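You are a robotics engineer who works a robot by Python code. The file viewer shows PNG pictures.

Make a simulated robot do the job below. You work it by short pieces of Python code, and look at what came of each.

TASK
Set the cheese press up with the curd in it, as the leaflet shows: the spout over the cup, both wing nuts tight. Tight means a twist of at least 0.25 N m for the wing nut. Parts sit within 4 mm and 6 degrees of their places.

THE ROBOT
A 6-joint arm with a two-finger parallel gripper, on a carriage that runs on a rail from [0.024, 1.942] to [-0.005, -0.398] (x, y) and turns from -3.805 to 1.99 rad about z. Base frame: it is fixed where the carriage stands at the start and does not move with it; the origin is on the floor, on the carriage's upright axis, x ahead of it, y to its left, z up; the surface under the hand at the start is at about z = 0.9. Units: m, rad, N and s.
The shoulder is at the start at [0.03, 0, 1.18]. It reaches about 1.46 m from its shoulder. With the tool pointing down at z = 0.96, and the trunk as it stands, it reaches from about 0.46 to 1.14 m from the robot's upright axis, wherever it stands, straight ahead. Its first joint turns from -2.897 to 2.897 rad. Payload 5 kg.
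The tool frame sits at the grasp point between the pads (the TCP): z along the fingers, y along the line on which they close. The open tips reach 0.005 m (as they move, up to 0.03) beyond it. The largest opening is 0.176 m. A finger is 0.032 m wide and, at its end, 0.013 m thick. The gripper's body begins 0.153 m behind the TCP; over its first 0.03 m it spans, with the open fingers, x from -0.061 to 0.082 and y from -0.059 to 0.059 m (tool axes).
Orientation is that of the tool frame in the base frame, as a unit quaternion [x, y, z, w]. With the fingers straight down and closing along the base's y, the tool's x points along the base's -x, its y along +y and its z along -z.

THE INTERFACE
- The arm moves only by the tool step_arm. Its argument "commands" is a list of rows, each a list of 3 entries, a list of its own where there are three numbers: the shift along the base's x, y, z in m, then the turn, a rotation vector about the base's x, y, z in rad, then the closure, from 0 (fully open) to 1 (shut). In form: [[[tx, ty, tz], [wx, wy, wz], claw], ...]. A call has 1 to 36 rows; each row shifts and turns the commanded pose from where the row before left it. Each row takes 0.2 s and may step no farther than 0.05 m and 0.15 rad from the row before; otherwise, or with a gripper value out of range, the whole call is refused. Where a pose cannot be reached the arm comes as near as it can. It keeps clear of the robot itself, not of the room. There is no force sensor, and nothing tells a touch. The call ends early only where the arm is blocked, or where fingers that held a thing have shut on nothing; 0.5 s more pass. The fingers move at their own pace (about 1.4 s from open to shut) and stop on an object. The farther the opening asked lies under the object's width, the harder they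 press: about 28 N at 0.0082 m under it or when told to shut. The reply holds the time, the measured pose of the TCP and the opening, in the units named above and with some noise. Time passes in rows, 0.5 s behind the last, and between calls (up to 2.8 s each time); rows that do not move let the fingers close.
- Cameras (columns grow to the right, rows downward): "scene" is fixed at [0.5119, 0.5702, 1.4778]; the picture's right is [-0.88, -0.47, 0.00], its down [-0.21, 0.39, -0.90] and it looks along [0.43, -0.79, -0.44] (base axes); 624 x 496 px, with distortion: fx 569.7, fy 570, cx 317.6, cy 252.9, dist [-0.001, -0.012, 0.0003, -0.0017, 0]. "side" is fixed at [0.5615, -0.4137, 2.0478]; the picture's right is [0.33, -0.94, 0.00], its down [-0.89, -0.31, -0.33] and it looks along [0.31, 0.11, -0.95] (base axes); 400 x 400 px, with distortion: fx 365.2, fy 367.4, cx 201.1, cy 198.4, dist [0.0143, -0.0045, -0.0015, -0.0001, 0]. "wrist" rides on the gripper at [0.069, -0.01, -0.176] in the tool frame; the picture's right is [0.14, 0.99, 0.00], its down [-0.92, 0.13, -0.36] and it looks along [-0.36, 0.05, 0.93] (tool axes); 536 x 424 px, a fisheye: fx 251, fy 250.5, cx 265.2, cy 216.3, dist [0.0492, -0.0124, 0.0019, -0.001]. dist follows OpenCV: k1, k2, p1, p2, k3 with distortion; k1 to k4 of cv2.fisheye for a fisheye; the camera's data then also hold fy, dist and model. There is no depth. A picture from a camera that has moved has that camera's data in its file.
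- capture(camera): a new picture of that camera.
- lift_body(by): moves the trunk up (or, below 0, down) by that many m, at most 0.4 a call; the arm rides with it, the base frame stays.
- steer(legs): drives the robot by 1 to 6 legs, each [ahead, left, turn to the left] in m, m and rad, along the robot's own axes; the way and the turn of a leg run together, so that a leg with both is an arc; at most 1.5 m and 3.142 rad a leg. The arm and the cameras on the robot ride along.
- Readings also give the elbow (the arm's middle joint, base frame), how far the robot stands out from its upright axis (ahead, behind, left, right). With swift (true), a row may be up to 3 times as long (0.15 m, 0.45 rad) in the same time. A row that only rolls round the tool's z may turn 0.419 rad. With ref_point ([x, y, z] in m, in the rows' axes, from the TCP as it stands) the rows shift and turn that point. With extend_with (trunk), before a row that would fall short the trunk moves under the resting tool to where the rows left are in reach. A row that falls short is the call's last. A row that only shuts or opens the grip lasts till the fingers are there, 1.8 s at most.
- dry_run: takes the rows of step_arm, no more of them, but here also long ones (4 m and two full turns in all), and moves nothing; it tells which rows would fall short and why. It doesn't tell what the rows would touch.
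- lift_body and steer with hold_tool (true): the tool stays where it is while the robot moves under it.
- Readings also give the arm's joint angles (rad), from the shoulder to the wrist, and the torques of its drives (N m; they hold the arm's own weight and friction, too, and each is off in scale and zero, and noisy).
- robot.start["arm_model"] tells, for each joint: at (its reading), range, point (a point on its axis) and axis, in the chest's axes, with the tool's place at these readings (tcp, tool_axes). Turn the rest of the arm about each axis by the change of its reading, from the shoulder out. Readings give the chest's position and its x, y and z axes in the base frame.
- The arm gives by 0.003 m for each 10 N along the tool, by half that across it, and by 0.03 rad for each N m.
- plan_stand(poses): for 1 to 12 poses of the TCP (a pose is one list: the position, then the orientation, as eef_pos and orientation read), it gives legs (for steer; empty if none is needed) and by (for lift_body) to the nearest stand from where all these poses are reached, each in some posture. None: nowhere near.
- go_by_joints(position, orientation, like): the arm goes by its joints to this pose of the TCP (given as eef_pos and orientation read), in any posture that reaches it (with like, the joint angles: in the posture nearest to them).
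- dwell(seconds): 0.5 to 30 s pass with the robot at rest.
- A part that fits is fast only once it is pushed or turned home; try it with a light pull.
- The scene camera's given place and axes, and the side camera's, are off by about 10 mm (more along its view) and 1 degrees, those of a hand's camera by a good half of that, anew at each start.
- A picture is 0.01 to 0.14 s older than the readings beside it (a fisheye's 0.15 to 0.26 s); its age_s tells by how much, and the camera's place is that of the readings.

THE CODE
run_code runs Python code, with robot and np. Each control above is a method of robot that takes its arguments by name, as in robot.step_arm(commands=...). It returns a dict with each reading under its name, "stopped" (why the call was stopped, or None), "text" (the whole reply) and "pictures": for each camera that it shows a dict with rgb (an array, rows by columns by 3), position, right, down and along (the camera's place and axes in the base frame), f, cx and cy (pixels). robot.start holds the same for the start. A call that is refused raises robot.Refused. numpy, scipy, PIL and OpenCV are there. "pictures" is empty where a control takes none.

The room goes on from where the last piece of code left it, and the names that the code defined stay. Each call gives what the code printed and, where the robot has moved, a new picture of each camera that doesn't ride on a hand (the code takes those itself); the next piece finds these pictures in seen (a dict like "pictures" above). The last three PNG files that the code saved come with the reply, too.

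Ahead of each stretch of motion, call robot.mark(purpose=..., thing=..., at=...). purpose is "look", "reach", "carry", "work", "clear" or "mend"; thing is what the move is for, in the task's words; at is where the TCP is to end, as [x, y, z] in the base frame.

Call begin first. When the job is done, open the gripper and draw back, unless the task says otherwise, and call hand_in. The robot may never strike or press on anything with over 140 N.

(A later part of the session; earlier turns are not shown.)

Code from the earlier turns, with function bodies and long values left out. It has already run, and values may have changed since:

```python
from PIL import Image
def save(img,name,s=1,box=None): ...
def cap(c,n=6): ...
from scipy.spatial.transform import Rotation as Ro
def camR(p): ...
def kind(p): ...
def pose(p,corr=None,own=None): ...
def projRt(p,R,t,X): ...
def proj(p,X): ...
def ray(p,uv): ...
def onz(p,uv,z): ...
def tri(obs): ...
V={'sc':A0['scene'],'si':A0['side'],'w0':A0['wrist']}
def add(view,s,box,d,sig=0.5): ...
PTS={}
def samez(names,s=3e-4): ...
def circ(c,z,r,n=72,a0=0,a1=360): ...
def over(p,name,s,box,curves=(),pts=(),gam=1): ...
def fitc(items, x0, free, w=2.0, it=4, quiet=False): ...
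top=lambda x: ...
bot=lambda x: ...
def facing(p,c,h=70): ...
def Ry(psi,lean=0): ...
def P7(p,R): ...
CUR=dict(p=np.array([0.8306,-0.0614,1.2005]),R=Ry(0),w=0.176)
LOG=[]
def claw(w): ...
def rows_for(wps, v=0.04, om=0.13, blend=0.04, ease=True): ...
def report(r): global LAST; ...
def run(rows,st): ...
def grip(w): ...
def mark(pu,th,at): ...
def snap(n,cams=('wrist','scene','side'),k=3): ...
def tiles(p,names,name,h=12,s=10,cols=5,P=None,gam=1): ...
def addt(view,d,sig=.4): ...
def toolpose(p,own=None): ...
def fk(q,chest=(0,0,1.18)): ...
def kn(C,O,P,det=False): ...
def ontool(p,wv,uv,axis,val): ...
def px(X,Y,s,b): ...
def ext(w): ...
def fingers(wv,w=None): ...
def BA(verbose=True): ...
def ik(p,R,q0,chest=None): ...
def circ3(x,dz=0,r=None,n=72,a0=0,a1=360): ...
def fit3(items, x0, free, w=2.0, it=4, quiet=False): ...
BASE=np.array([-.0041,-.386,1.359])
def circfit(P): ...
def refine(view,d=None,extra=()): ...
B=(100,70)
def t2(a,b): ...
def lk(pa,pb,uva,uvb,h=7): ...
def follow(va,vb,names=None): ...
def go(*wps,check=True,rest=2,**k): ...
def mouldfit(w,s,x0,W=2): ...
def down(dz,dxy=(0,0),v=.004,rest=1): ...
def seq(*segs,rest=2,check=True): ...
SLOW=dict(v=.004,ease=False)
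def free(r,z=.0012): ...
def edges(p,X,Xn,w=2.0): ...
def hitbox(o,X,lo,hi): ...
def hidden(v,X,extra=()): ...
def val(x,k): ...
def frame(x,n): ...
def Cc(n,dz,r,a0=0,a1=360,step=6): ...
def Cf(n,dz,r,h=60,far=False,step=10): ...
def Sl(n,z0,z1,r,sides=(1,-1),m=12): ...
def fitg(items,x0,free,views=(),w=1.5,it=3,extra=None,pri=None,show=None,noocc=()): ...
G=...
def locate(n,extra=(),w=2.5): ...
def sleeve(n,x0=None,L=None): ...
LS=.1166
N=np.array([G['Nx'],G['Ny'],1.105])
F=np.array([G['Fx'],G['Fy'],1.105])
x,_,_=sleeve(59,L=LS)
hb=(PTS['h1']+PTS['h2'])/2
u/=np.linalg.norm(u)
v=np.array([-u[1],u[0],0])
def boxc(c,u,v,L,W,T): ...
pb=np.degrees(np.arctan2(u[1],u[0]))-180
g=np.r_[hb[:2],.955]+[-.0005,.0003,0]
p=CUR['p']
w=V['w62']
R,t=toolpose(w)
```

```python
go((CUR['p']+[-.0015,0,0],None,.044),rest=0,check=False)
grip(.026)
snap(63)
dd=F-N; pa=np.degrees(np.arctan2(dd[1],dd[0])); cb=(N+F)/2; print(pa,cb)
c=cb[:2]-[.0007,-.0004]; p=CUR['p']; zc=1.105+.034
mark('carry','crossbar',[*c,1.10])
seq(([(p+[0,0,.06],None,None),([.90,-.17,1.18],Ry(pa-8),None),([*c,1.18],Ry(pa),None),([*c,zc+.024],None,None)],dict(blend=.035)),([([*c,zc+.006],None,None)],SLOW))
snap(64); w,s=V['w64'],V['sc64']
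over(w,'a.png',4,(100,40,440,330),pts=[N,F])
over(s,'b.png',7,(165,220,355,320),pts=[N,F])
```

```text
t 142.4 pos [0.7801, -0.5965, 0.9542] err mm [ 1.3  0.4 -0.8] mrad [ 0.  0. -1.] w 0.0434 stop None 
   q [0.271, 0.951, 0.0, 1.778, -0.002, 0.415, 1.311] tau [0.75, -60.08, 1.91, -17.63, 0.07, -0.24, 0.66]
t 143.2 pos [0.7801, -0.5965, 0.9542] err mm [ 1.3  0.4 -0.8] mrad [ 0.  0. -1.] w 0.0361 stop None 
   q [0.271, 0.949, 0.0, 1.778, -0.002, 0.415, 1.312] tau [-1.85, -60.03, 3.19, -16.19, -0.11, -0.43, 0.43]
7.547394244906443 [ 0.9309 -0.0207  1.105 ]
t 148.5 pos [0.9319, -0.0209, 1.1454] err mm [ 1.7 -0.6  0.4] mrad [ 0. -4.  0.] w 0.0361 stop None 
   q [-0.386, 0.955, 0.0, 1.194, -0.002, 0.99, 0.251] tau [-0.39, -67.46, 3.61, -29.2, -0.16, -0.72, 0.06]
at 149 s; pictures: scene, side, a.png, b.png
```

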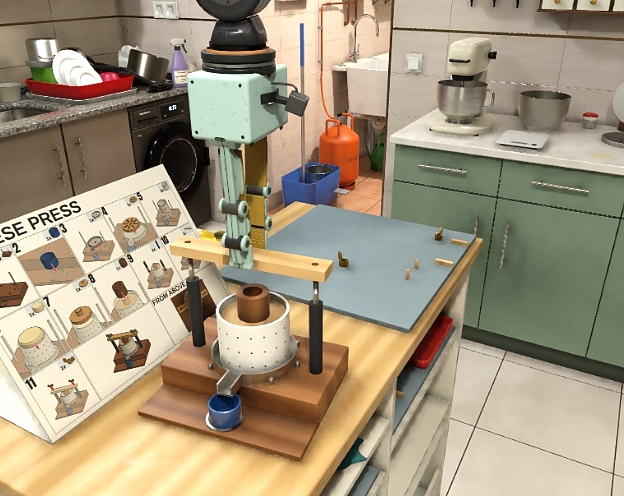

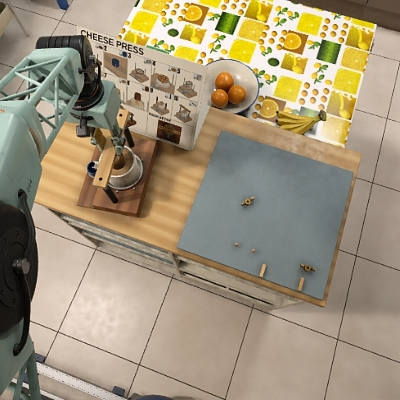

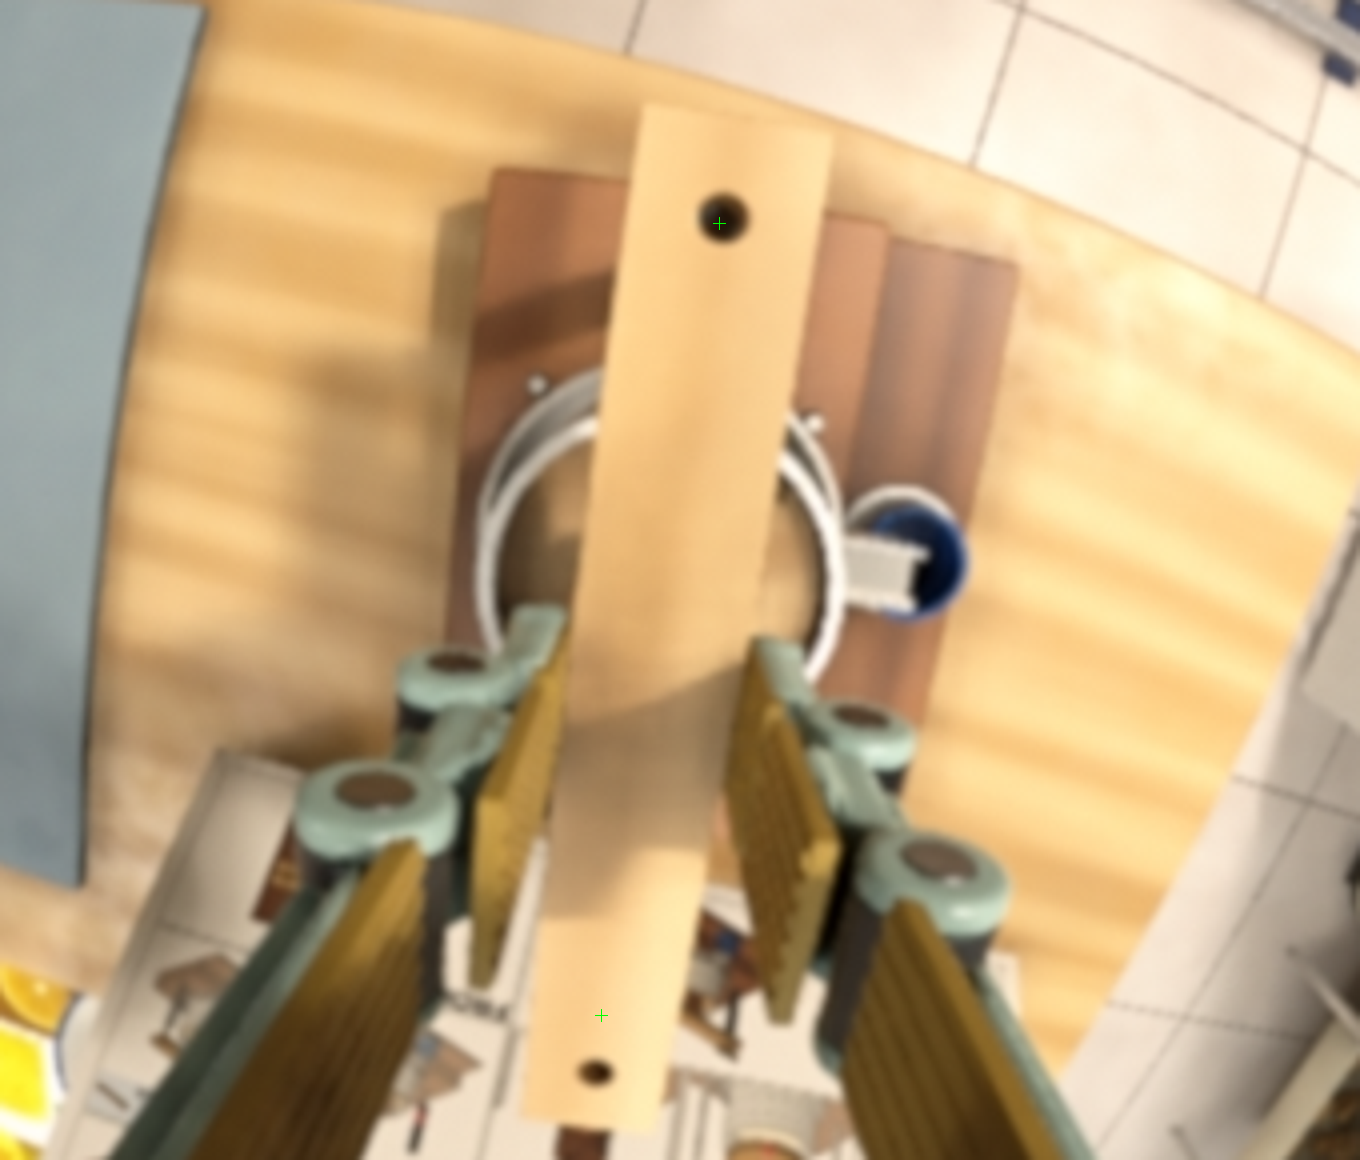

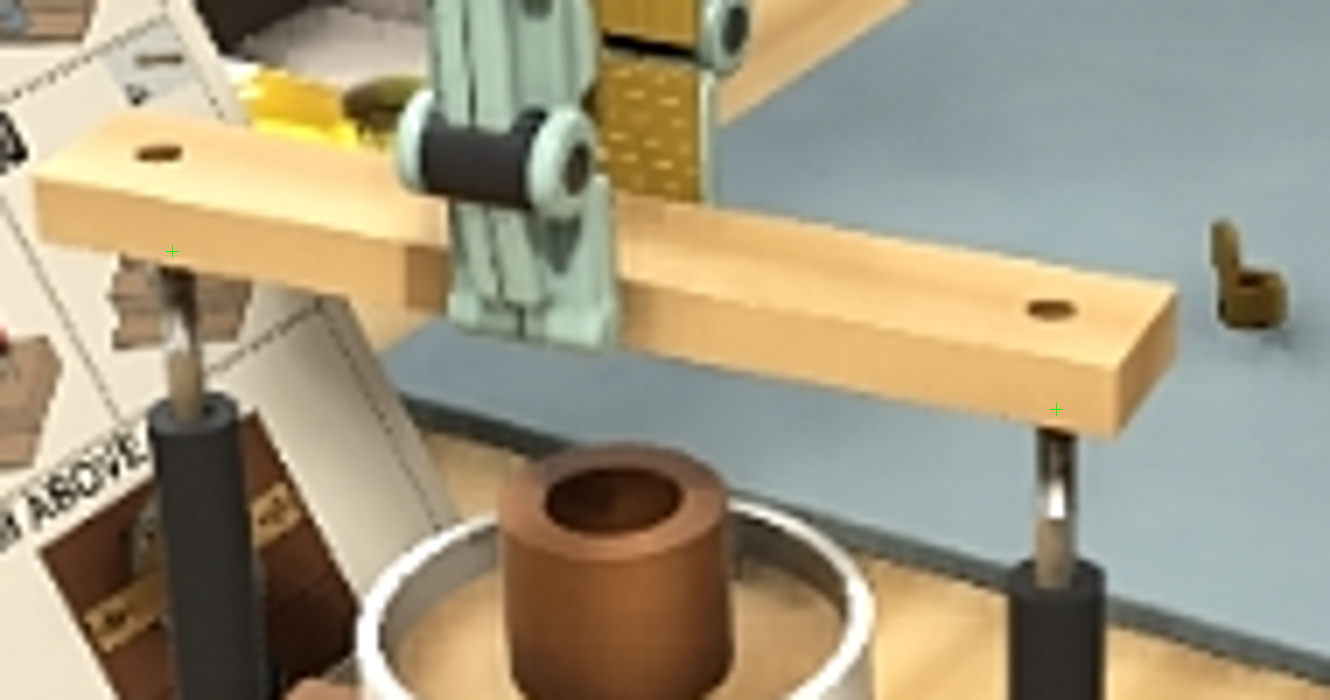

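```python
its=[]; vs=['w38','w43','w46','w48','w55','w61','w58']
for v in vs+['sc62','si62']:
    its+=[(v,Cf('m',0,'mri',75,step=5)),(v,Cf('m',0,'mr',80 if v[0]!='w' else 110,True,step=5))]
for v in vs[:4]: its+=[(v,Sl('N',-.15,-.03,.004)),(v,Cf('N',-.0004,.0038,80,True))]
its+=[('sc52',Sl('N',-.15,-.03,.004,m=30)),('sc52',Sl('F',-.15,-.03,.004,m=30))]
for v in['w48','w61','w58','sc62','si62']: its+=[(v,Cc('b',0,'bri',step=10))]
its+=[('w55',Cf('N',0,'pr',110,True)),('w61',Cf('F',0,'pr',110,True)),('w61',Sl('N',-.035,-.005,.004)),('w58',Sl('N',-.035,-.005,.004)),('w58',Cf('N',0,'pr',90,True))]
G['pr']=.0036; G['Fz']=1.105
G=fitg(its,G,['mx','my','mz','mr','mri','Nx','Ny','Nz','Fx','Fy','Fz','bx','by','bz','bri','pr'],vs,w=2,extra={'w46':[([-.025,-.025,.01],[.025,.025,.05])],'w55':[([-.012,-.012,-.04],[.012,.012,.123])]},pri={'Fz':(1.105,.0003),'Nz':(1.105,.0003)},noocc=(len(its)-5,len(its)-4))
print(np.hypot(G['Fx']-G['Nx'],G['Fy']-G['Ny']))
N=np.array([G['Nx'],G['Ny'],1.105]); F=np.array([G['Fx'],G['Fy'],1.105])
BAR=[([-.122,-.021,.016],[.122,.021,.036])]
def barfit(n):
    R,t=locate(n,BAR); w,s='w%d'%n,'sc%d'%n
    a=t+R@HB[0]; b=t+R@HB[1]; x=dict(G,hx=a[0],hy=a[1],hz=a[2],gx=b[0],gy=b[1],gz=b[2])
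    x=fitg([(w,Cc('h',0,.0049,step=15)),(w,Cc('g',0,.0049,step=15)),(s,Cc('h',0,.0049,step=15)),(s,Cc('g',0,.0049,step=15))],x,['hx','hy','hz','gx','gy','gz'],w=1.5,noocc=(0,1,2,3))
    a=frame(x,'h')[0]; b=frame(x,'g')[0]; print('tool-cmd',(t-V[w]['cmd']['p'])*1e3,'in tool',(a-t)@R,(b-t)@R,np.linalg.norm(a-b)); print('near',(a-N)*1e3,'far',(b-F)*1e3); return a,b
HB=[np.array([.0997,0,.018]),np.array([-.1003,0,.018])]
a,b=barfit(64)
```

```text
mx=929.54(0.12) my=-19.34(0.13) mz=1037.77(0.15) mr=53.89(0.07) mri=49.73(0.06) Nx=831.76(0.10) Ny=-33.65(0.15) Nz=1105.03(0.22) Fx=1029.85(0.20) Fy=-7.27(0.20) Fz=1105.13(0.26) bx=928.92(0.13) by=-19.72(0.14) bz=1065.52(0.15) bri=14.76(0.04) pr=3.80(0.09)
    [('w38', 29, 0.11), ('w38', 28, 0.06), ('w43', 29, 0.06), ('w43', 14, 0.08), ('w46', 31, 0.1), ('w46', 9, 0.09), ('w48', 28, 0.08), ('w48', 20, 0.11), ('w55', 11, 0.09), ('w55', 14, 0.06), ('w61', 31, 0.09), ('w61', 45, 0.08), ('w58', 31, 0.1), ('w58', 41, 0.09), ('sc62', 31, 0.12), ('sc62', 23, 0.11), ('si62', 27, 0.09), ('si62', 27, 0.15), ('w38', 19, 0.11), ('w38', 17, 0.09), ('w43', 17, 0.13), ('w43', 17, 0.05), ('w46', 19, 0.16), ('w46', 17, 0.06), ('w48', 17, 0.27), ('w48', 17, 0.1), ('sc52', 53, 0.14), ('sc52', 51, 0.17), ('w48', 37, 0.09), ('w61', 37, 0.05), ('w58', 37, 0.1), ('sc62', 37, 0.08), ('si62', 37, 0.15), ('w55', 20, 0.16), ('w61', 20, 0.18), ('w58', 12, 0.25), ('w58', 19, 0.18)]
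0.19983757128506144

    [('w64', 16, 0.08), ('w64', 13, 0.09)]
hx=833.50(0.08) hy=-34.28(0.08) hz=1126.27(0.15) gx=1031.44(0.21) gy=-7.95(0.13) gz=1127.45(0.21)
    [('w64', 25, 0.1), ('w64', 25, 0.09), ('sc64', 25, 0.1), ('sc64', 25, 0.2)]
tool-cmd [ 1.5959 -0.8811  0.0686] in tool [ 0.0992 -0.      0.0186] [-0.1004  0.      0.0179] 0.19967992606153123
near [ 1.7433 -0.6303 21.2748] far [ 1.588  -0.6841 22.4507]
at 149 s; pictures: none, as the robot has not moved
```

```python
HB=[np.array([.0993,0,.0184]),np.array([-.1005,0,.018])]
r=down(.003,(-.0014,.0005),v=.002)
snap(65); a,b=barfit(65)
d=-((a-N)+(b-F))[:2]/2
if np.linalg.norm(d)<.0009:
    r=down(.007,d*.6,v=.002); snap(66); a,b=barfit(66)
    save(V['sc66']['rgb'],'b.png',7,(165,220,355,320))
```

```text
t 149.3 pos [0.9293, -0.0226, 1.1424] err mm [ 0.5 -2.8  0.4] mrad [ 0. -4.  0.] w 0.0361 stop None 
   q [-0.386, 0.956, 0.0, 1.199, -0.002, 0.983, 0.251] tau [-0.46, -64.86, 1.02, -30.86, 0.02, -0.45, 0.41]

    [('w65', 16, 0.07), ('w65', 13, 0.18)]
hx=832.27(0.08) hy=-35.04(0.08) hz=1123.40(0.16) gx=1029.83(0.21) gy=-8.43(0.12) gz=1124.55(0.19)
    [('w65', 25, 0.1), ('w65', 25, 0.1), ('sc65', 25, 0.15), ('sc65', 25, 0.2)]
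tool-cmd [ 1.6744 -1.973  -0.2386] in tool [ 0.0992 -0.0001  0.018 ] [-0.1001  0.0001  0.0176] 0.1993462146434689
near [ 0.5057 -1.3951 18.3955] far [-0.0241 -1.1661 19.5484]
at 149 s; pictures: scene, side
```

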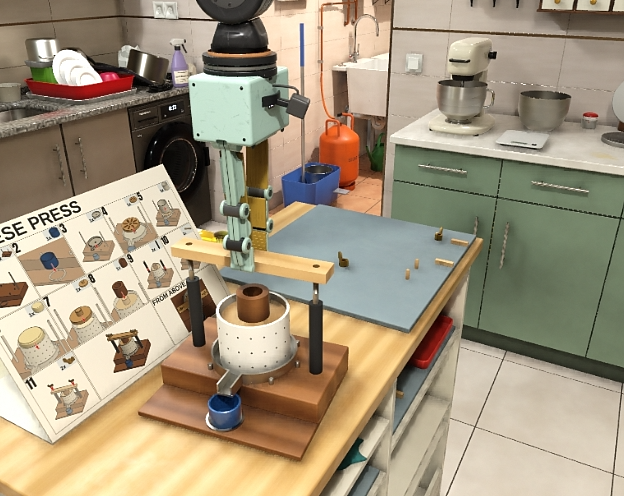

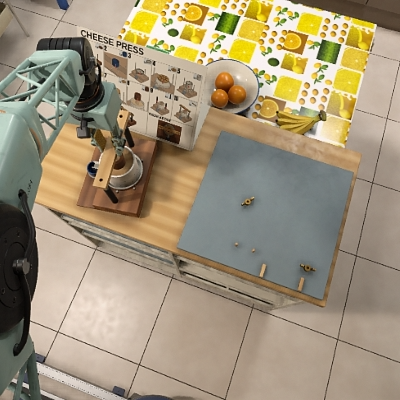

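```python
r=robot.dwell(seconds=1.0); report(r)
snap(66); a,b=barfit(66)
```

```text
t 150.3 pos [0.9294, -0.0225, 1.1419] err mm [ 0.6 -2.7 -0.1] mrad [ 0. -4.  0.] w 0.0361 stop None 
   q [-0.386, 0.956, 0.0, 1.201, -0.002, 0.983, 0.251] tau [-1.4, -67.73, 3.62, -29.11, -0.02, -0.46, 0.13]

    [('w66', 16, 0.08), ('w66', 14, 0.15)]
hx=832.22(0.08) hy=-34.99(0.08) hz=1122.93(0.15) gx=1030.09(0.21) gy=-8.36(0.12) gz=1123.82(0.19)
    [('w66', 25, 0.1), ('w66', 25, 0.1), ('sc66', 25, 0.1), ('sc66', 25, 0.1)]
tool-cmd [ 1.6293 -1.9418 -0.6352] in tool [ 0.0992 -0.0001  0.0181] [-0.1005  0.0001  0.0179] 0.19966501228670086
near [ 0.4555 -1.3462 17.9343] far [ 0.245  -1.0893 18.8246]
at 150 s; pictures: scene, side
```

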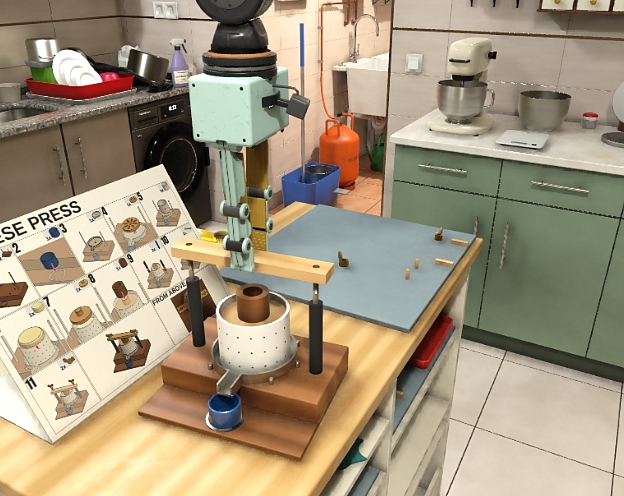

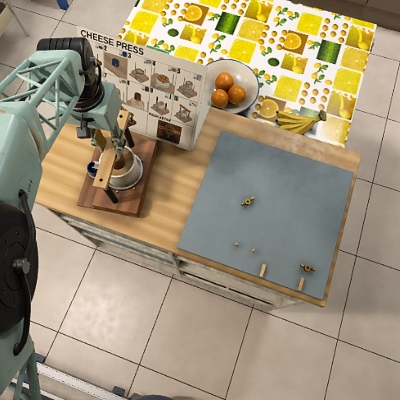

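```python
def qs(v):
    p=V[v]; R,t=toolpose(p); r=[l[1] for l in LOG if np.allclose(l[1]['eef_pos'],p['meas'][0])][-1]; q=np.array(r['joint angles'])
    Hd=Ro.from_rotvec([0,0,.0046])
    f=lambda P,Rr:ik(BASE+Hd.apply(P-BASE),Hd*Rr,q)
    return f(p['cmd']['p'],p['cmd']['R']),f(t,Ro.from_matrix(R)),q
for n in[14,15,23,24,25,29,30,31,32,36,37,38,41,43,46,48,52,53,54,55,57,58,59,61,64,65,66]:
    c,a_,q=qs('w%d'%n); print(n,'q1 cmd %.1f act %.1f read %.0f'%(c[0]*1e3,a_[0]*1e3,q[0]*1e3),' act-cmd',((a_-c)*1e3).round(1)[[0,1,3,4,5,6]],' read-cmd',((q-c)*1e3).round(1)[[0,1,3,4,5,6]])
```

```text
14 q1 cmd -418.7 act -422.6 read -421  act-cmd [-4.   1.6  2.1 -8.7 -3.7 13.7]  read-cmd [-2.3 -0.3  4.8 -6.7 -4.9 10.2]
15 q1 cmd -416.0 act -417.9 read -417  act-cmd [-1.9 -1.4  4.9 -2.7 -4.   7. ]  read-cmd [-1.  -1.6  6.  -3.5 -4.6  7.6]
23 q1 cmd -388.5 act -388.4 read -386  act-cmd [ 0.   0.6 -1.2 -1.7 -0.9  0.5]  read-cmd [ 2.5  0.5  1.4  2.  -2.4 -0.4]
24 q1 cmd -389.5 act -387.8 read -387  act-cmd [ 1.7 -0.2 -0.2  1.7 -2.2 -1.8]  read-cmd [ 2.5 -0.6  1.8  0.  -3.8 -1.4]
25 q1 cmd -390.0 act -389.1 read -389  act-cmd [ 0.9 -1.  -1.  -0.6  1.9  0. ]  read-cmd [ 1.  -0.6 -1.9 -2.   4.   2.1]
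29 q1 cmd -387.7 act -385.3 read -384  act-cmd [ 2.4  6.7 -9.1  1.5  1.4 -4. ]  read-cmd [ 3.7  7.7 -7.3  0.   2.1 -2.6]
30 q1 cmd -389.0 act -386.1 read -386  act-cmd [ 2.9  5.3 -7.8  1.1  1.6 -3.1]  read-cmd [ 3.   4.7 -5.8  0.   0.6 -1.9]
31 q1 cmd -389.4 act -389.0 read -387  act-cmd [ 0.4  2.2 -5.2  0.8  2.1 -0.8]  read-cmd [ 2.4  2.5 -2.9  0.   1.9 -1.3]
32 q1 cmd -388.4 act -387.2 read -387  act-cmd [ 1.2  1.1 -8.   1.7  9.3 -2.2]  read-cmd [ 1.4  0.9 -5.1  0.   7.7 -0.3]
36 q1 cmd -390.9 act -392.8 read -391  act-cmd [-1.9  1.9  3.1  1.7 -6.4 -1.4]  read-cmd [-0.1 -0.8  7.5  2.  -8.2 -0.8]
37 q1 cmd -388.9 act -387.5 read -386  act-cmd [ 1.4  3.5 -3.3  2.3  0.5 -4.8]  read-cmd [ 2.9  0.7  2.4  2.  -4.6 -3.8]
38 q1 cmd -390.4 act -390.6 read -389  act-cmd [-0.2 -0.3  2.4  1.6 -4.5 -1.5]  read-cmd [ 1.4 -1.1  4.4  2.  -4.7 -2.3]
41 q1 cmd -391.1 act -389.9 read -389  act-cmd [ 1.2  4.  -5.2  2.1  4.5 -8. ]  read-cmd [ 2.1  2.9 -0.6  2.   2.3 -6. ]
43 q1 cmd -391.1 act -390.0 read -387  act-cmd [ 1.1  0.2 -0.8  1.9  2.6 -7. ]  read-cmd [ 4.1 -1.3  0.4  2.   2.5 -8. ]
46 q1 cmd -389.2 act -389.3 read -387  act-cmd [-0.1  3.  -3.7 -0.1 -0.4  0.6]  read-cmd [ 2.2  1.4 -0.2  0.  -2.7 -2.1]
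48 q1 cmd -389.1 act -389.3 read -387  act-cmd [-0.2  1.4 -0.1  0.3 -3.5 -2.1]  read-cmd [ 2.1  1.3  0.6  0.  -1.4 -2. ]
52 q1 cmd -416.8 act -412.5 read -410  act-cmd [ 4.2 -2.2  7.6 -0.5 -8.9 -8.6]  read-cmd [ 6.8 -5.2 10.5  2.  -8.8 -8.6]
53 q1 cmd -417.3 act -417.2 read -414  act-cmd [ 0.1  2.2 -1.8 -1.7 -1.7 -1.1]  read-cmd [ 3.3  0.3  1.7  1.8 -5.5 -6.1]
54 q1 cmd -416.9 act -416.5 read -414  act-cmd [ 0.4 -0.3 -1.  -1.   0.5 -3.2]  read-cmd [ 2.9 -1.3  2.7  1.8 -2.8 -5.7]
55 q1 cmd -417.3 act -415.8 read -414  act-cmd [ 1.5 -1.5 -0.  -0.1  0.2 -4.4]  read-cmd [ 3.3  0.2  0.8  1.8 -1.5 -6. ]
57 q1 cmd -365.5 act -364.9 read -363  act-cmd [  0.6   6.2 -12.7   1.6   4.5  -2.3]  read-cmd [ 2.5  4.1 -7.2  2.   1.6 -3. ]
58 q1 cmd -368.6 act -367.1 read -365  act-cmd [ 1.5 -1.2  5.6  3.  -6.8 -3.5]  read-cmd [ 3.6  0.   3.8  4.9 -4.  -5.2]
59 q1 cmd -368.5 act -366.3 read -365  act-cmd [ 2.1 -1.   4.7  4.8 -5.5 -5.1]  read-cmd [ 3.5 -0.6  3.8  4.9 -4.5 -5.2]
61 q1 cmd -368.8 act -365.9 read -365  act-cmd [ 2.9 -2.7  8.4  4.4 -8.  -7.6]  read-cmd [  3.8  -4.1  12.4   3.6 -10.5  -5.7]
64 q1 cmd -389.0 act -388.0 read -386  act-cmd [ 1.   0.6 -1.6 -1.6 -1.2 -0.3]  read-cmd [ 3.  -1.2  2.7 -2.  -4.  -1.7]
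65 q1 cmd -390.0 act -388.0 read -386  act-cmd [ 2.  -0.2  0.9 -2.  -3.9 -2.3]  read-cmd [ 4.  -0.9  2.2 -2.  -4.8 -2.8]
66 q1 cmd -390.0 act -388.1 read -386  act-cmd [ 1.9  0.1  1.2 -2.  -4.5 -2.2]  read-cmd [ 4.  -0.9  4.2 -2.  -4.8 -2.8]
at 150 s; pictures: none, as the robot has not moved
```

```python
go((CUR['p']+[-.0003,.00085,0],None,None),check=False,rest=1)
snap(67); a,b=barfit(67)
```

```text
t 150.9 pos [0.9309, -0.02, 1.1406] err mm [ 2.4 -1.  -1.4] mrad [ 0. -4.  0.] w 0.0361 stop None 
   q [-0.387, 0.956, 0.0, 1.201, -0.003, 0.981, 0.255] tau [-3.65, -67.33, 2.32, -28.41, 0.11, -0.27, 0.35]

    [('w67', 16, 0.07), ('w67', 13, 0.08)]
hx=831.61(0.08) hy=-33.96(0.09) hz=1122.36(0.15) gx=1030.12(0.21) gy=-7.50(0.13) gz=1123.31(0.19)
    [('w67', 25, 0.1), ('w67', 25, 0.09), ('sc67', 25, 0.05), ('sc67', 25, 0.2)]
tool-cmd [ 1.3996 -1.9039 -0.5169] in tool [0.0993 0.     0.0188] [-0.101   0.0001  0.0185] 0.20026910824192895
near [-0.1515 -0.3083 17.3624] far [ 0.2718 -0.2352 18.3068]
at 151 s; pictures: scene, side
```

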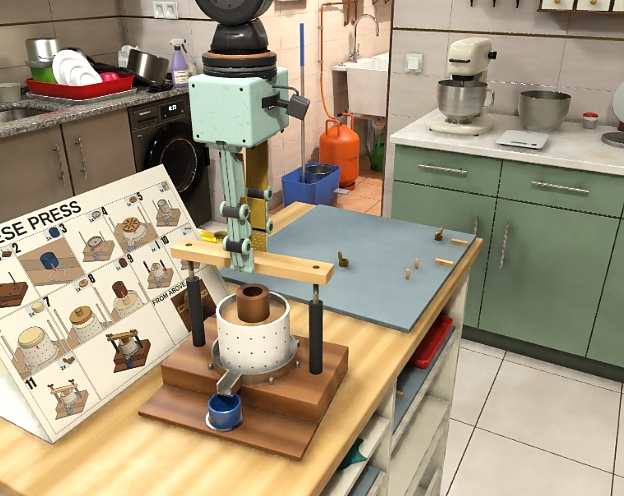

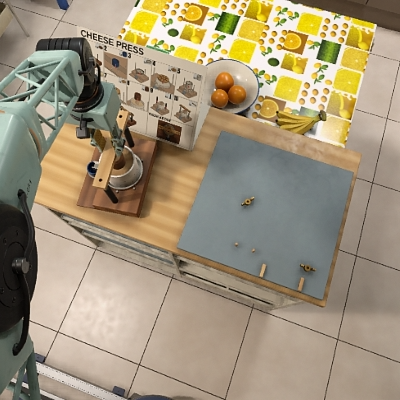

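```python
r=down(.006,(.0002,-.0005),v=.003)
snap(68); a,b=barfit(68)
save(V['sc68']['rgb'],'b.png',7,(165,220,355,320)); save(V['w68']['rgb'],'a.png',14,(255,70,305,120),)
```

```text
t 151.8 pos [0.9302, -0.0203, 1.1326] err mm [ 1.5 -0.8 -3.4] mrad [ 0. -4.  0.] w 0.0361 stop None 
   q [-0.389, 0.962, 0.0, 1.204, -0.003, 0.974, 0.255] tau [-0.88, -68.09, 2.88, -32.33, 0.14, -0.56, 0.35]

    [('w68', 16, 0.08), ('w68', 13, 0.12)]
hx=830.65(0.09) hy=-33.40(0.09) hz=1115.98(0.17) gx=1030.67(0.29) gy=-6.62(0.13) gz=1116.19(0.26)
    [('w68', 25, 0.16), ('w68', 25, 0.1), ('sc68', 25, 0.19), ('sc68', 23, 0.35)]
tool-cmd [ 0.2234 -0.8707  0.0187] in tool [0.0992 0.0001 0.0197] [-0.1026  0.0002  0.0202] 0.20180598359519492
near [-1.1147  0.2446 10.9808] far [ 0.8171  0.6488 11.1873]
at 152 s; pictures: scene, side, b.png, a.png
```

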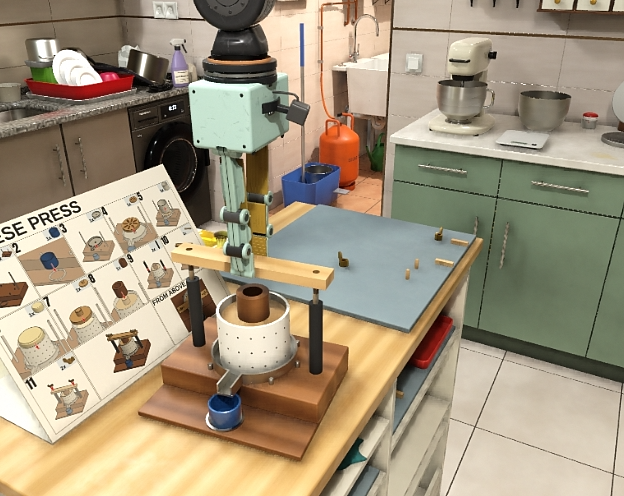

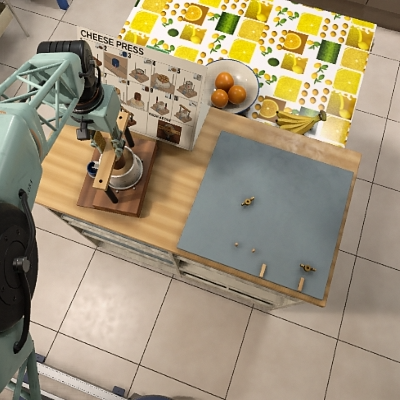

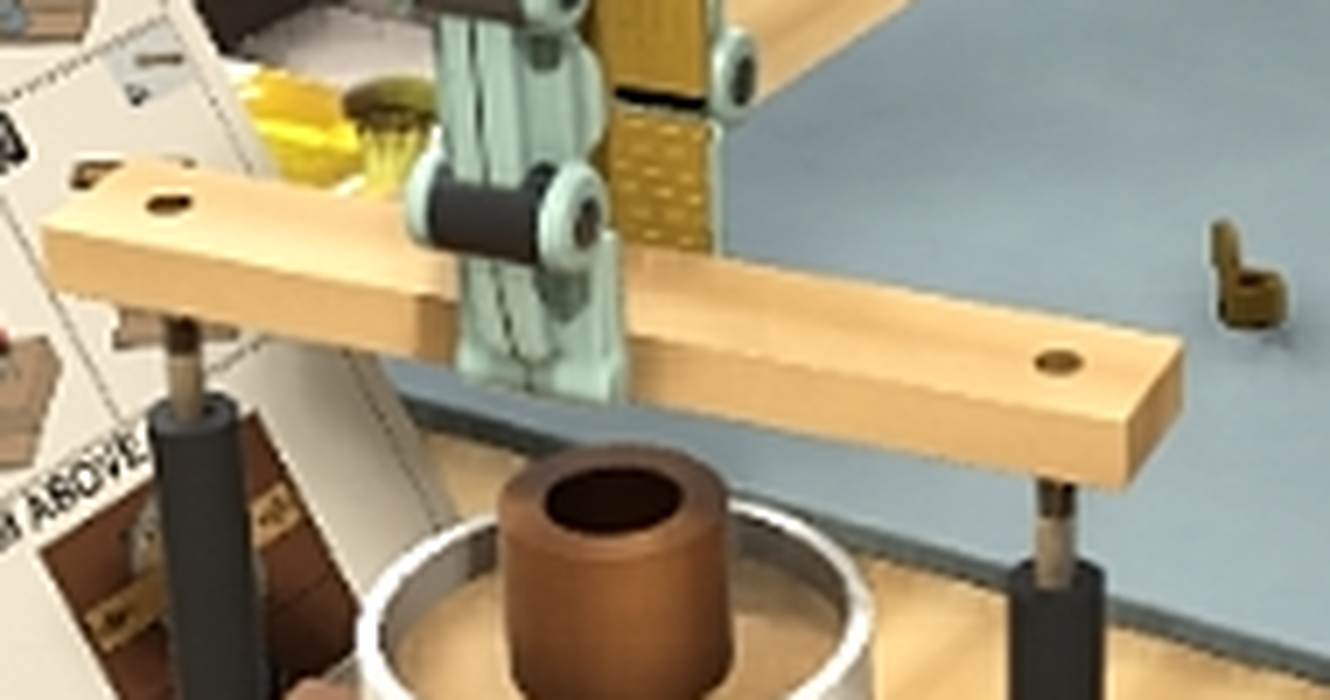

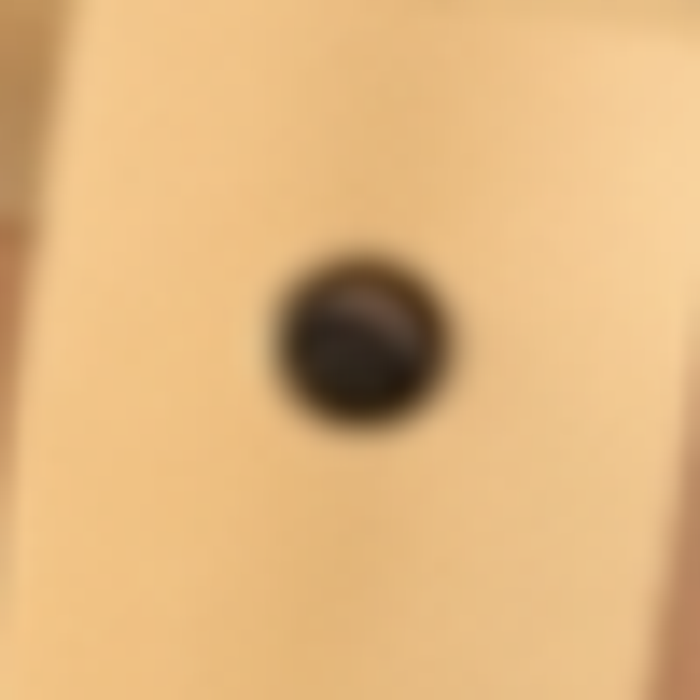

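```python
p=CUR['p']; seq(([(p+[.0002,-.0004,-.028],None,None)],dict(v=.007,ease=False)),([(p+[.0002,-.0004,-.0365],None,None)],SLOW),rest=0)
snap(69)
save(V['sc69']['rgb'],'a.png',7,(165,230,355,330)); save(V['w69']['rgb'],'b.png',4,(100,40,440,330))
ims=[]
for v,k in[('w21','n1'),('w35','n1'),('w44','n1'),('w28','n2'),('w56','n2'),('w26','n1'),('w40','n1'),('w11','n2')]:
    uv=proj(V[v],PTS[k])[0].astype(int); ims.append(over(V[v],None,5,(uv[0]-35,uv[1]-35,uv[0]+35,uv[1]+35),gam=.7)); print(v,uv)
S=Image.new('RGB',(1400,700))
for i,im in enumerate(ims): S.paste(im,(i%4*350,i//4*350))
S.save('c.png')
```

```text
t 153.8 pos [0.9285, -0.0207, 1.1089] err mm [-0.4 -0.8  9.4] mrad [  1. -10.   0.] w 0.0361 stop None 
   q [-0.387, 0.983, 0.0, 1.218, -0.003, 0.934, 0.253] tau [0.44, -50.37, 3.59, -17.55, 0.08, -1.38, 0.6]
w21 [392 197]
w35 [186 127]
w44 [116 275]
w28 [207 116]
w56 [127 174]
w26 [438 107]
w40 [265 352]
w11 [14 68]
at 154 s; pictures: scene, side, a.png, b.png, c.png
```

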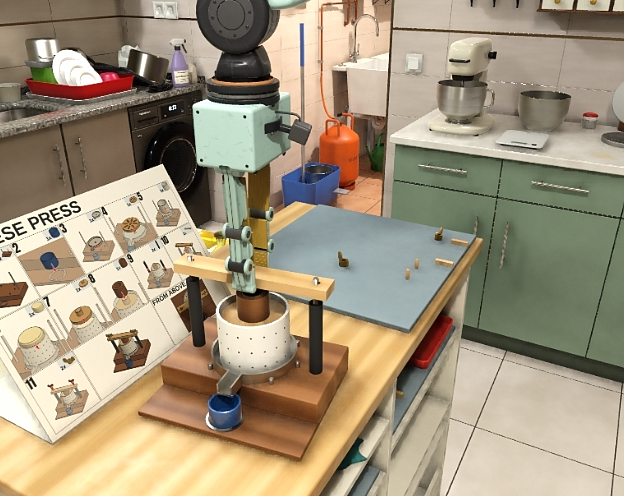

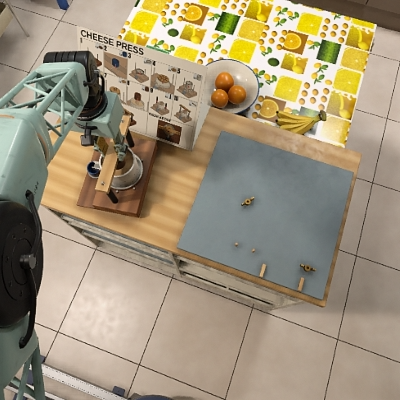

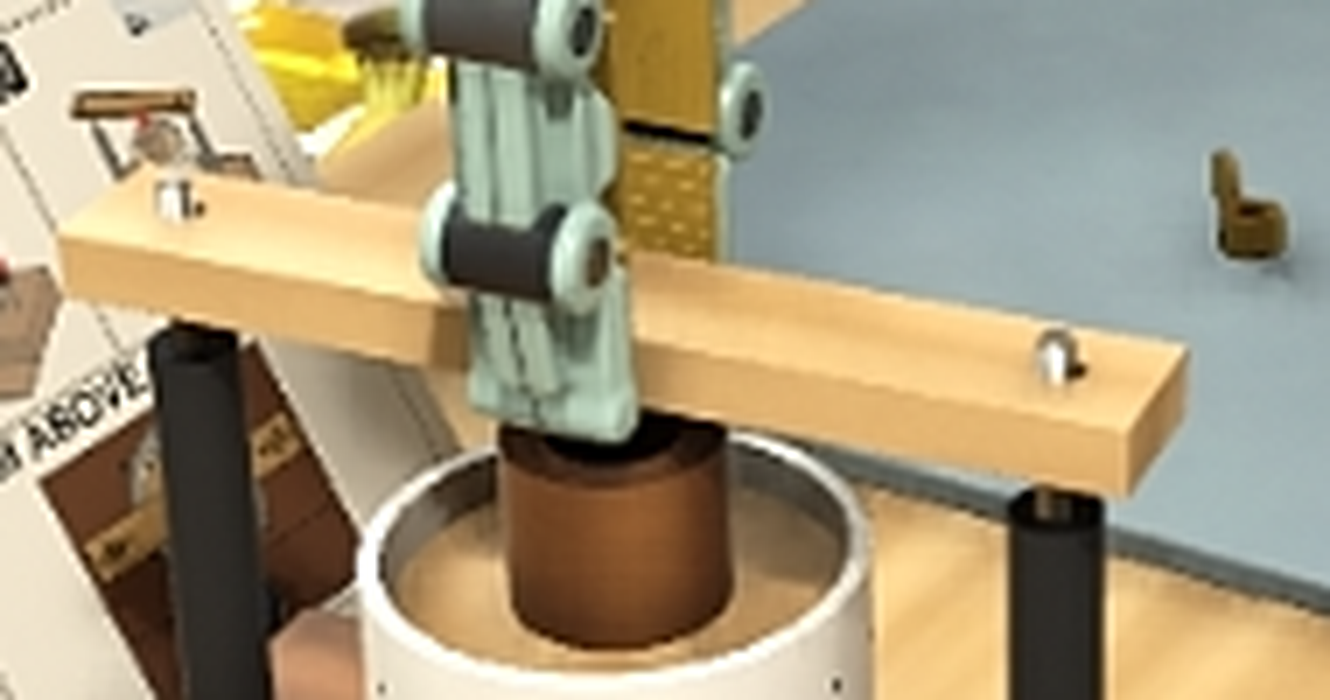

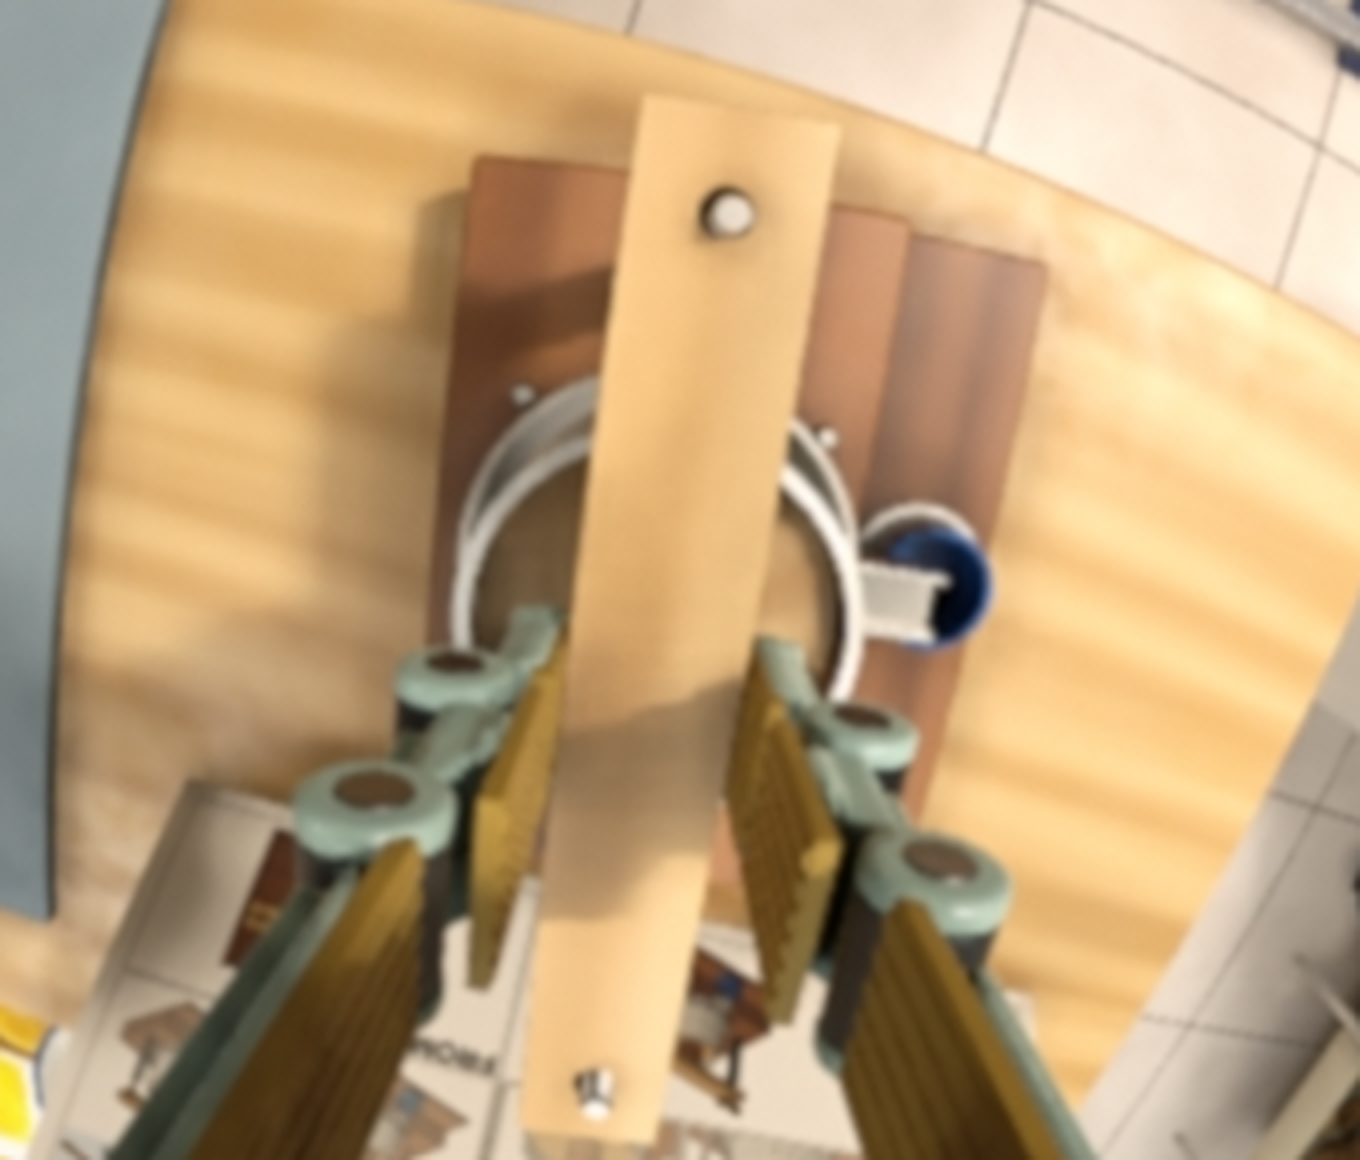

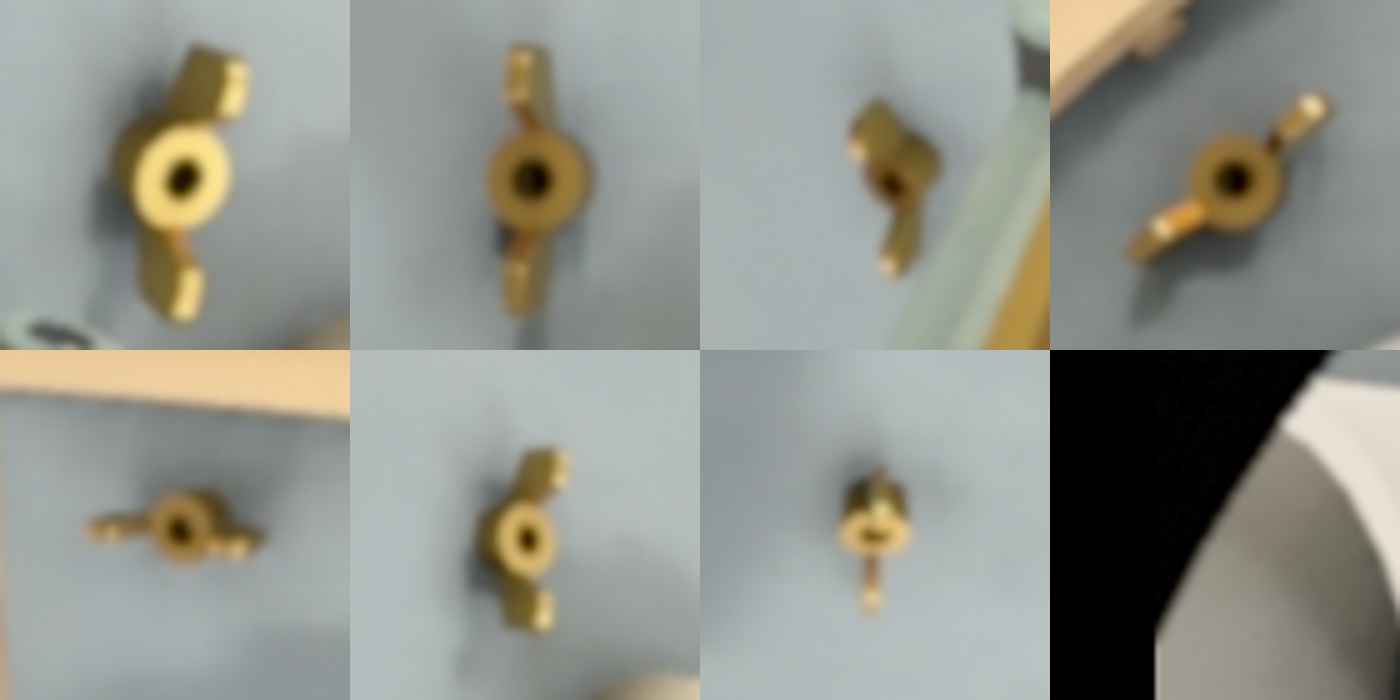

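```python
import inspect
print(CUR)
snap(70)
save(V['w70']['rgb'],'a.png',2)
save(V['sc70']['rgb'],'b.png',2)
save(V['si70']['rgb'],'c.png',2)
```

```text
{'p': array([ 0.9289, -0.0199,  1.0995]), 'R': Rotation.from_matrix(array([[-0.9913, -0.1313,  0.    ],
                            [-0.1313,  0.9913,  0.    ],
                            [-0.    ,  0.    , -1.    ]])), 'w': 0.026}
at 154 s; pictures: a.png, b.png, c.png
```

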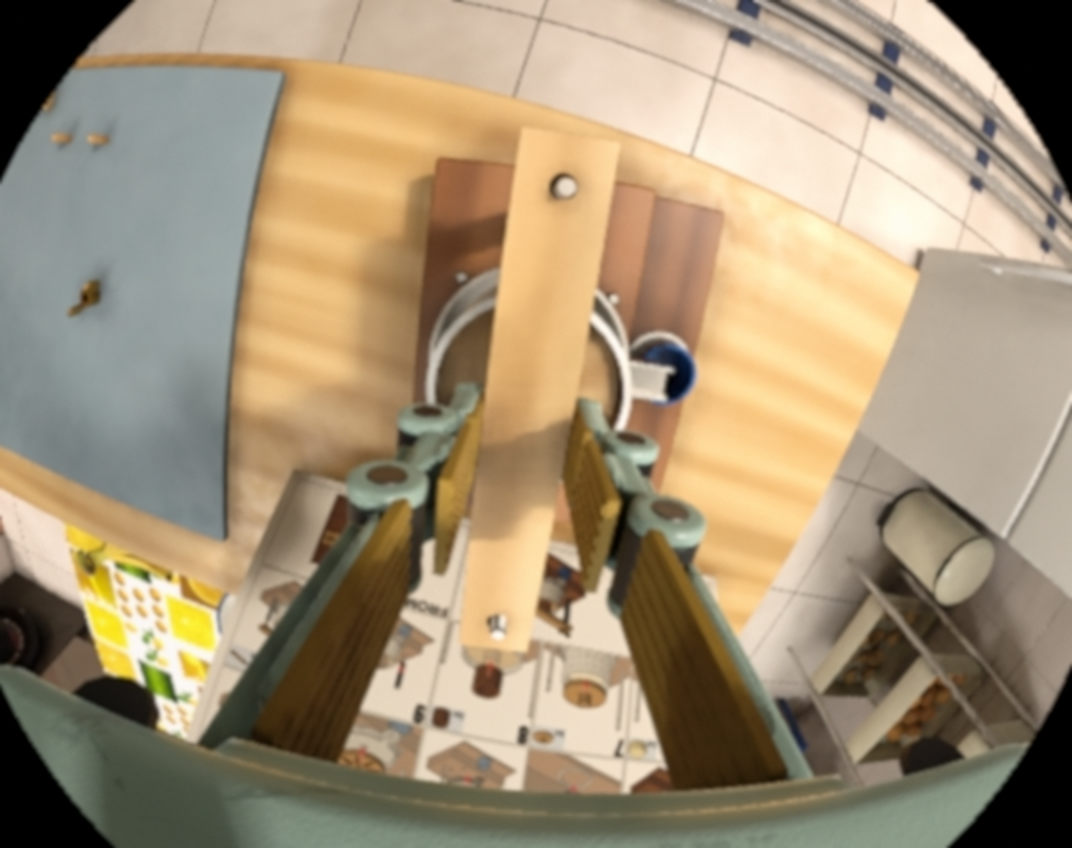

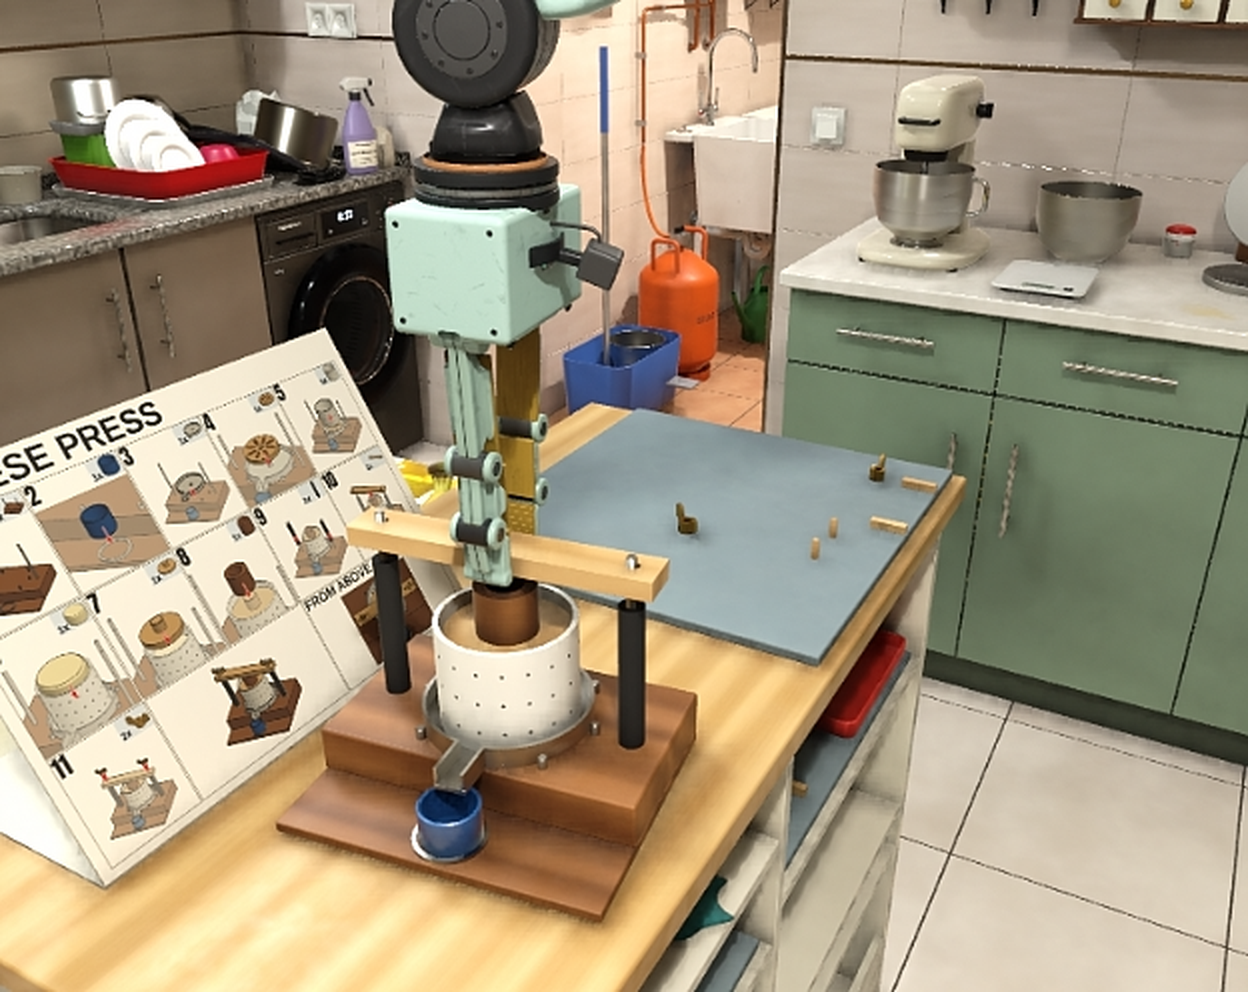

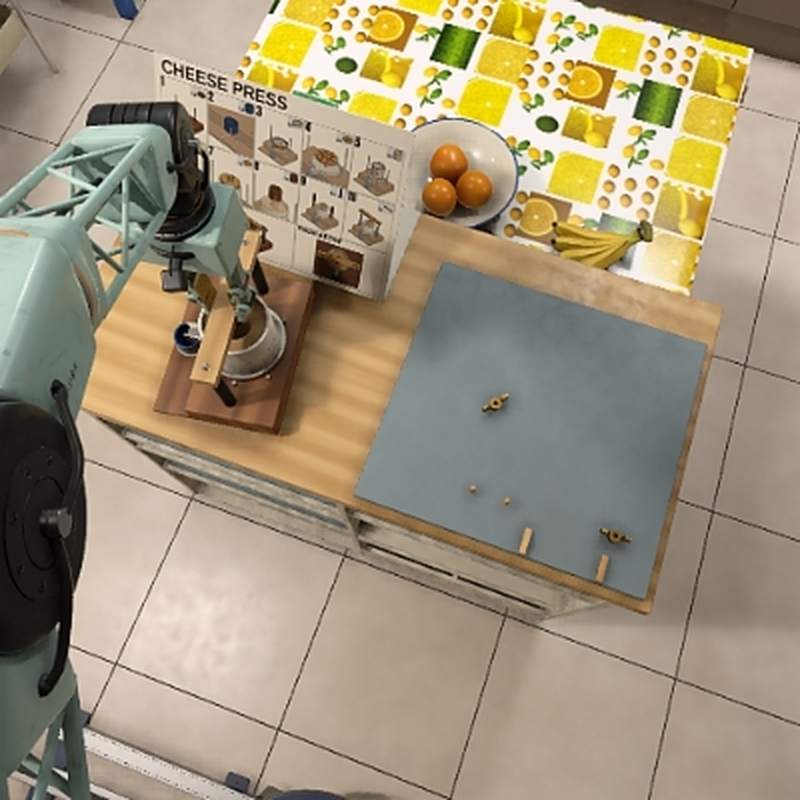

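```python
save(V['sc70']['rgb'],'b.png',6,(160,230,350,330))
for c,r in LOG[-8:]:
    print(c['p'].round(4),r['eef_pos'],((Ro.from_quat(r['orientation'])*c['R'].inv()).as_rotvec()*1e3).round(0),r['grip_width'],r['joint torques'])
print(HB,BAR)
```

```text
[ 0.7788 -0.5969  0.955 ] [0.7801, -0.5965, 0.9542] [ 0.  0. -1.] 0.0434 [0.75, -60.08, 1.91, -17.63, 0.07, -0.24, 0.66]
[ 0.7788 -0.5969  0.955 ] [0.7801, -0.5965, 0.9542] [ 0.  0. -1.] 0.0361 [-1.85, -60.03, 3.19, -16.19, -0.11, -0.43, 0.43]
[ 0.9302 -0.0203  1.145 ] [0.9319, -0.0209, 1.1454] [ 0. -4.  0.] 0.0361 [-0.39, -67.46, 3.61, -29.2, -0.16, -0.72, 0.06]
[ 0.9288 -0.0198  1.142 ] [0.9293, -0.0226, 1.1424] [ 0. -4.  0.] 0.0361 [-0.46, -64.86, 1.02, -30.86, 0.02, -0.45, 0.41]
[ 0.9288 -0.0198  1.142 ] [0.9294, -0.0225, 1.1419] [ 0. -4.  0.] 0.0361 [-1.4, -67.73, 3.62, -29.11, -0.02, -0.46, 0.13]
[ 0.9285 -0.019   1.142 ] [0.9309, -0.02, 1.1406] [ 0. -4.  0.] 0.0361 [-3.65, -67.33, 2.32, -28.41, 0.11, -0.27, 0.35]
[ 0.9287 -0.0195  1.136 ] [0.9302, -0.0203, 1.1326] [ 0. -4.  0.] 0.0361 [-0.88, -68.09, 2.88, -32.33, 0.14, -0.56, 0.35]
[ 0.9289 -0.0199  1.0995] [0.9285, -0.0207, 1.1089] [  1. -10.   0.] 0.0361 [0.44, -50.37, 3.59, -17.55, 0.08, -1.38, 0.6]
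[array([0.0993, 0.    , 0.0184]), array([-0.1005,  0.    ,  0.018 ])] [([-0.122, -0.021, 0.016], [0.122, 0.021, 0.036])]
at 154 s; pictures: b.png
```

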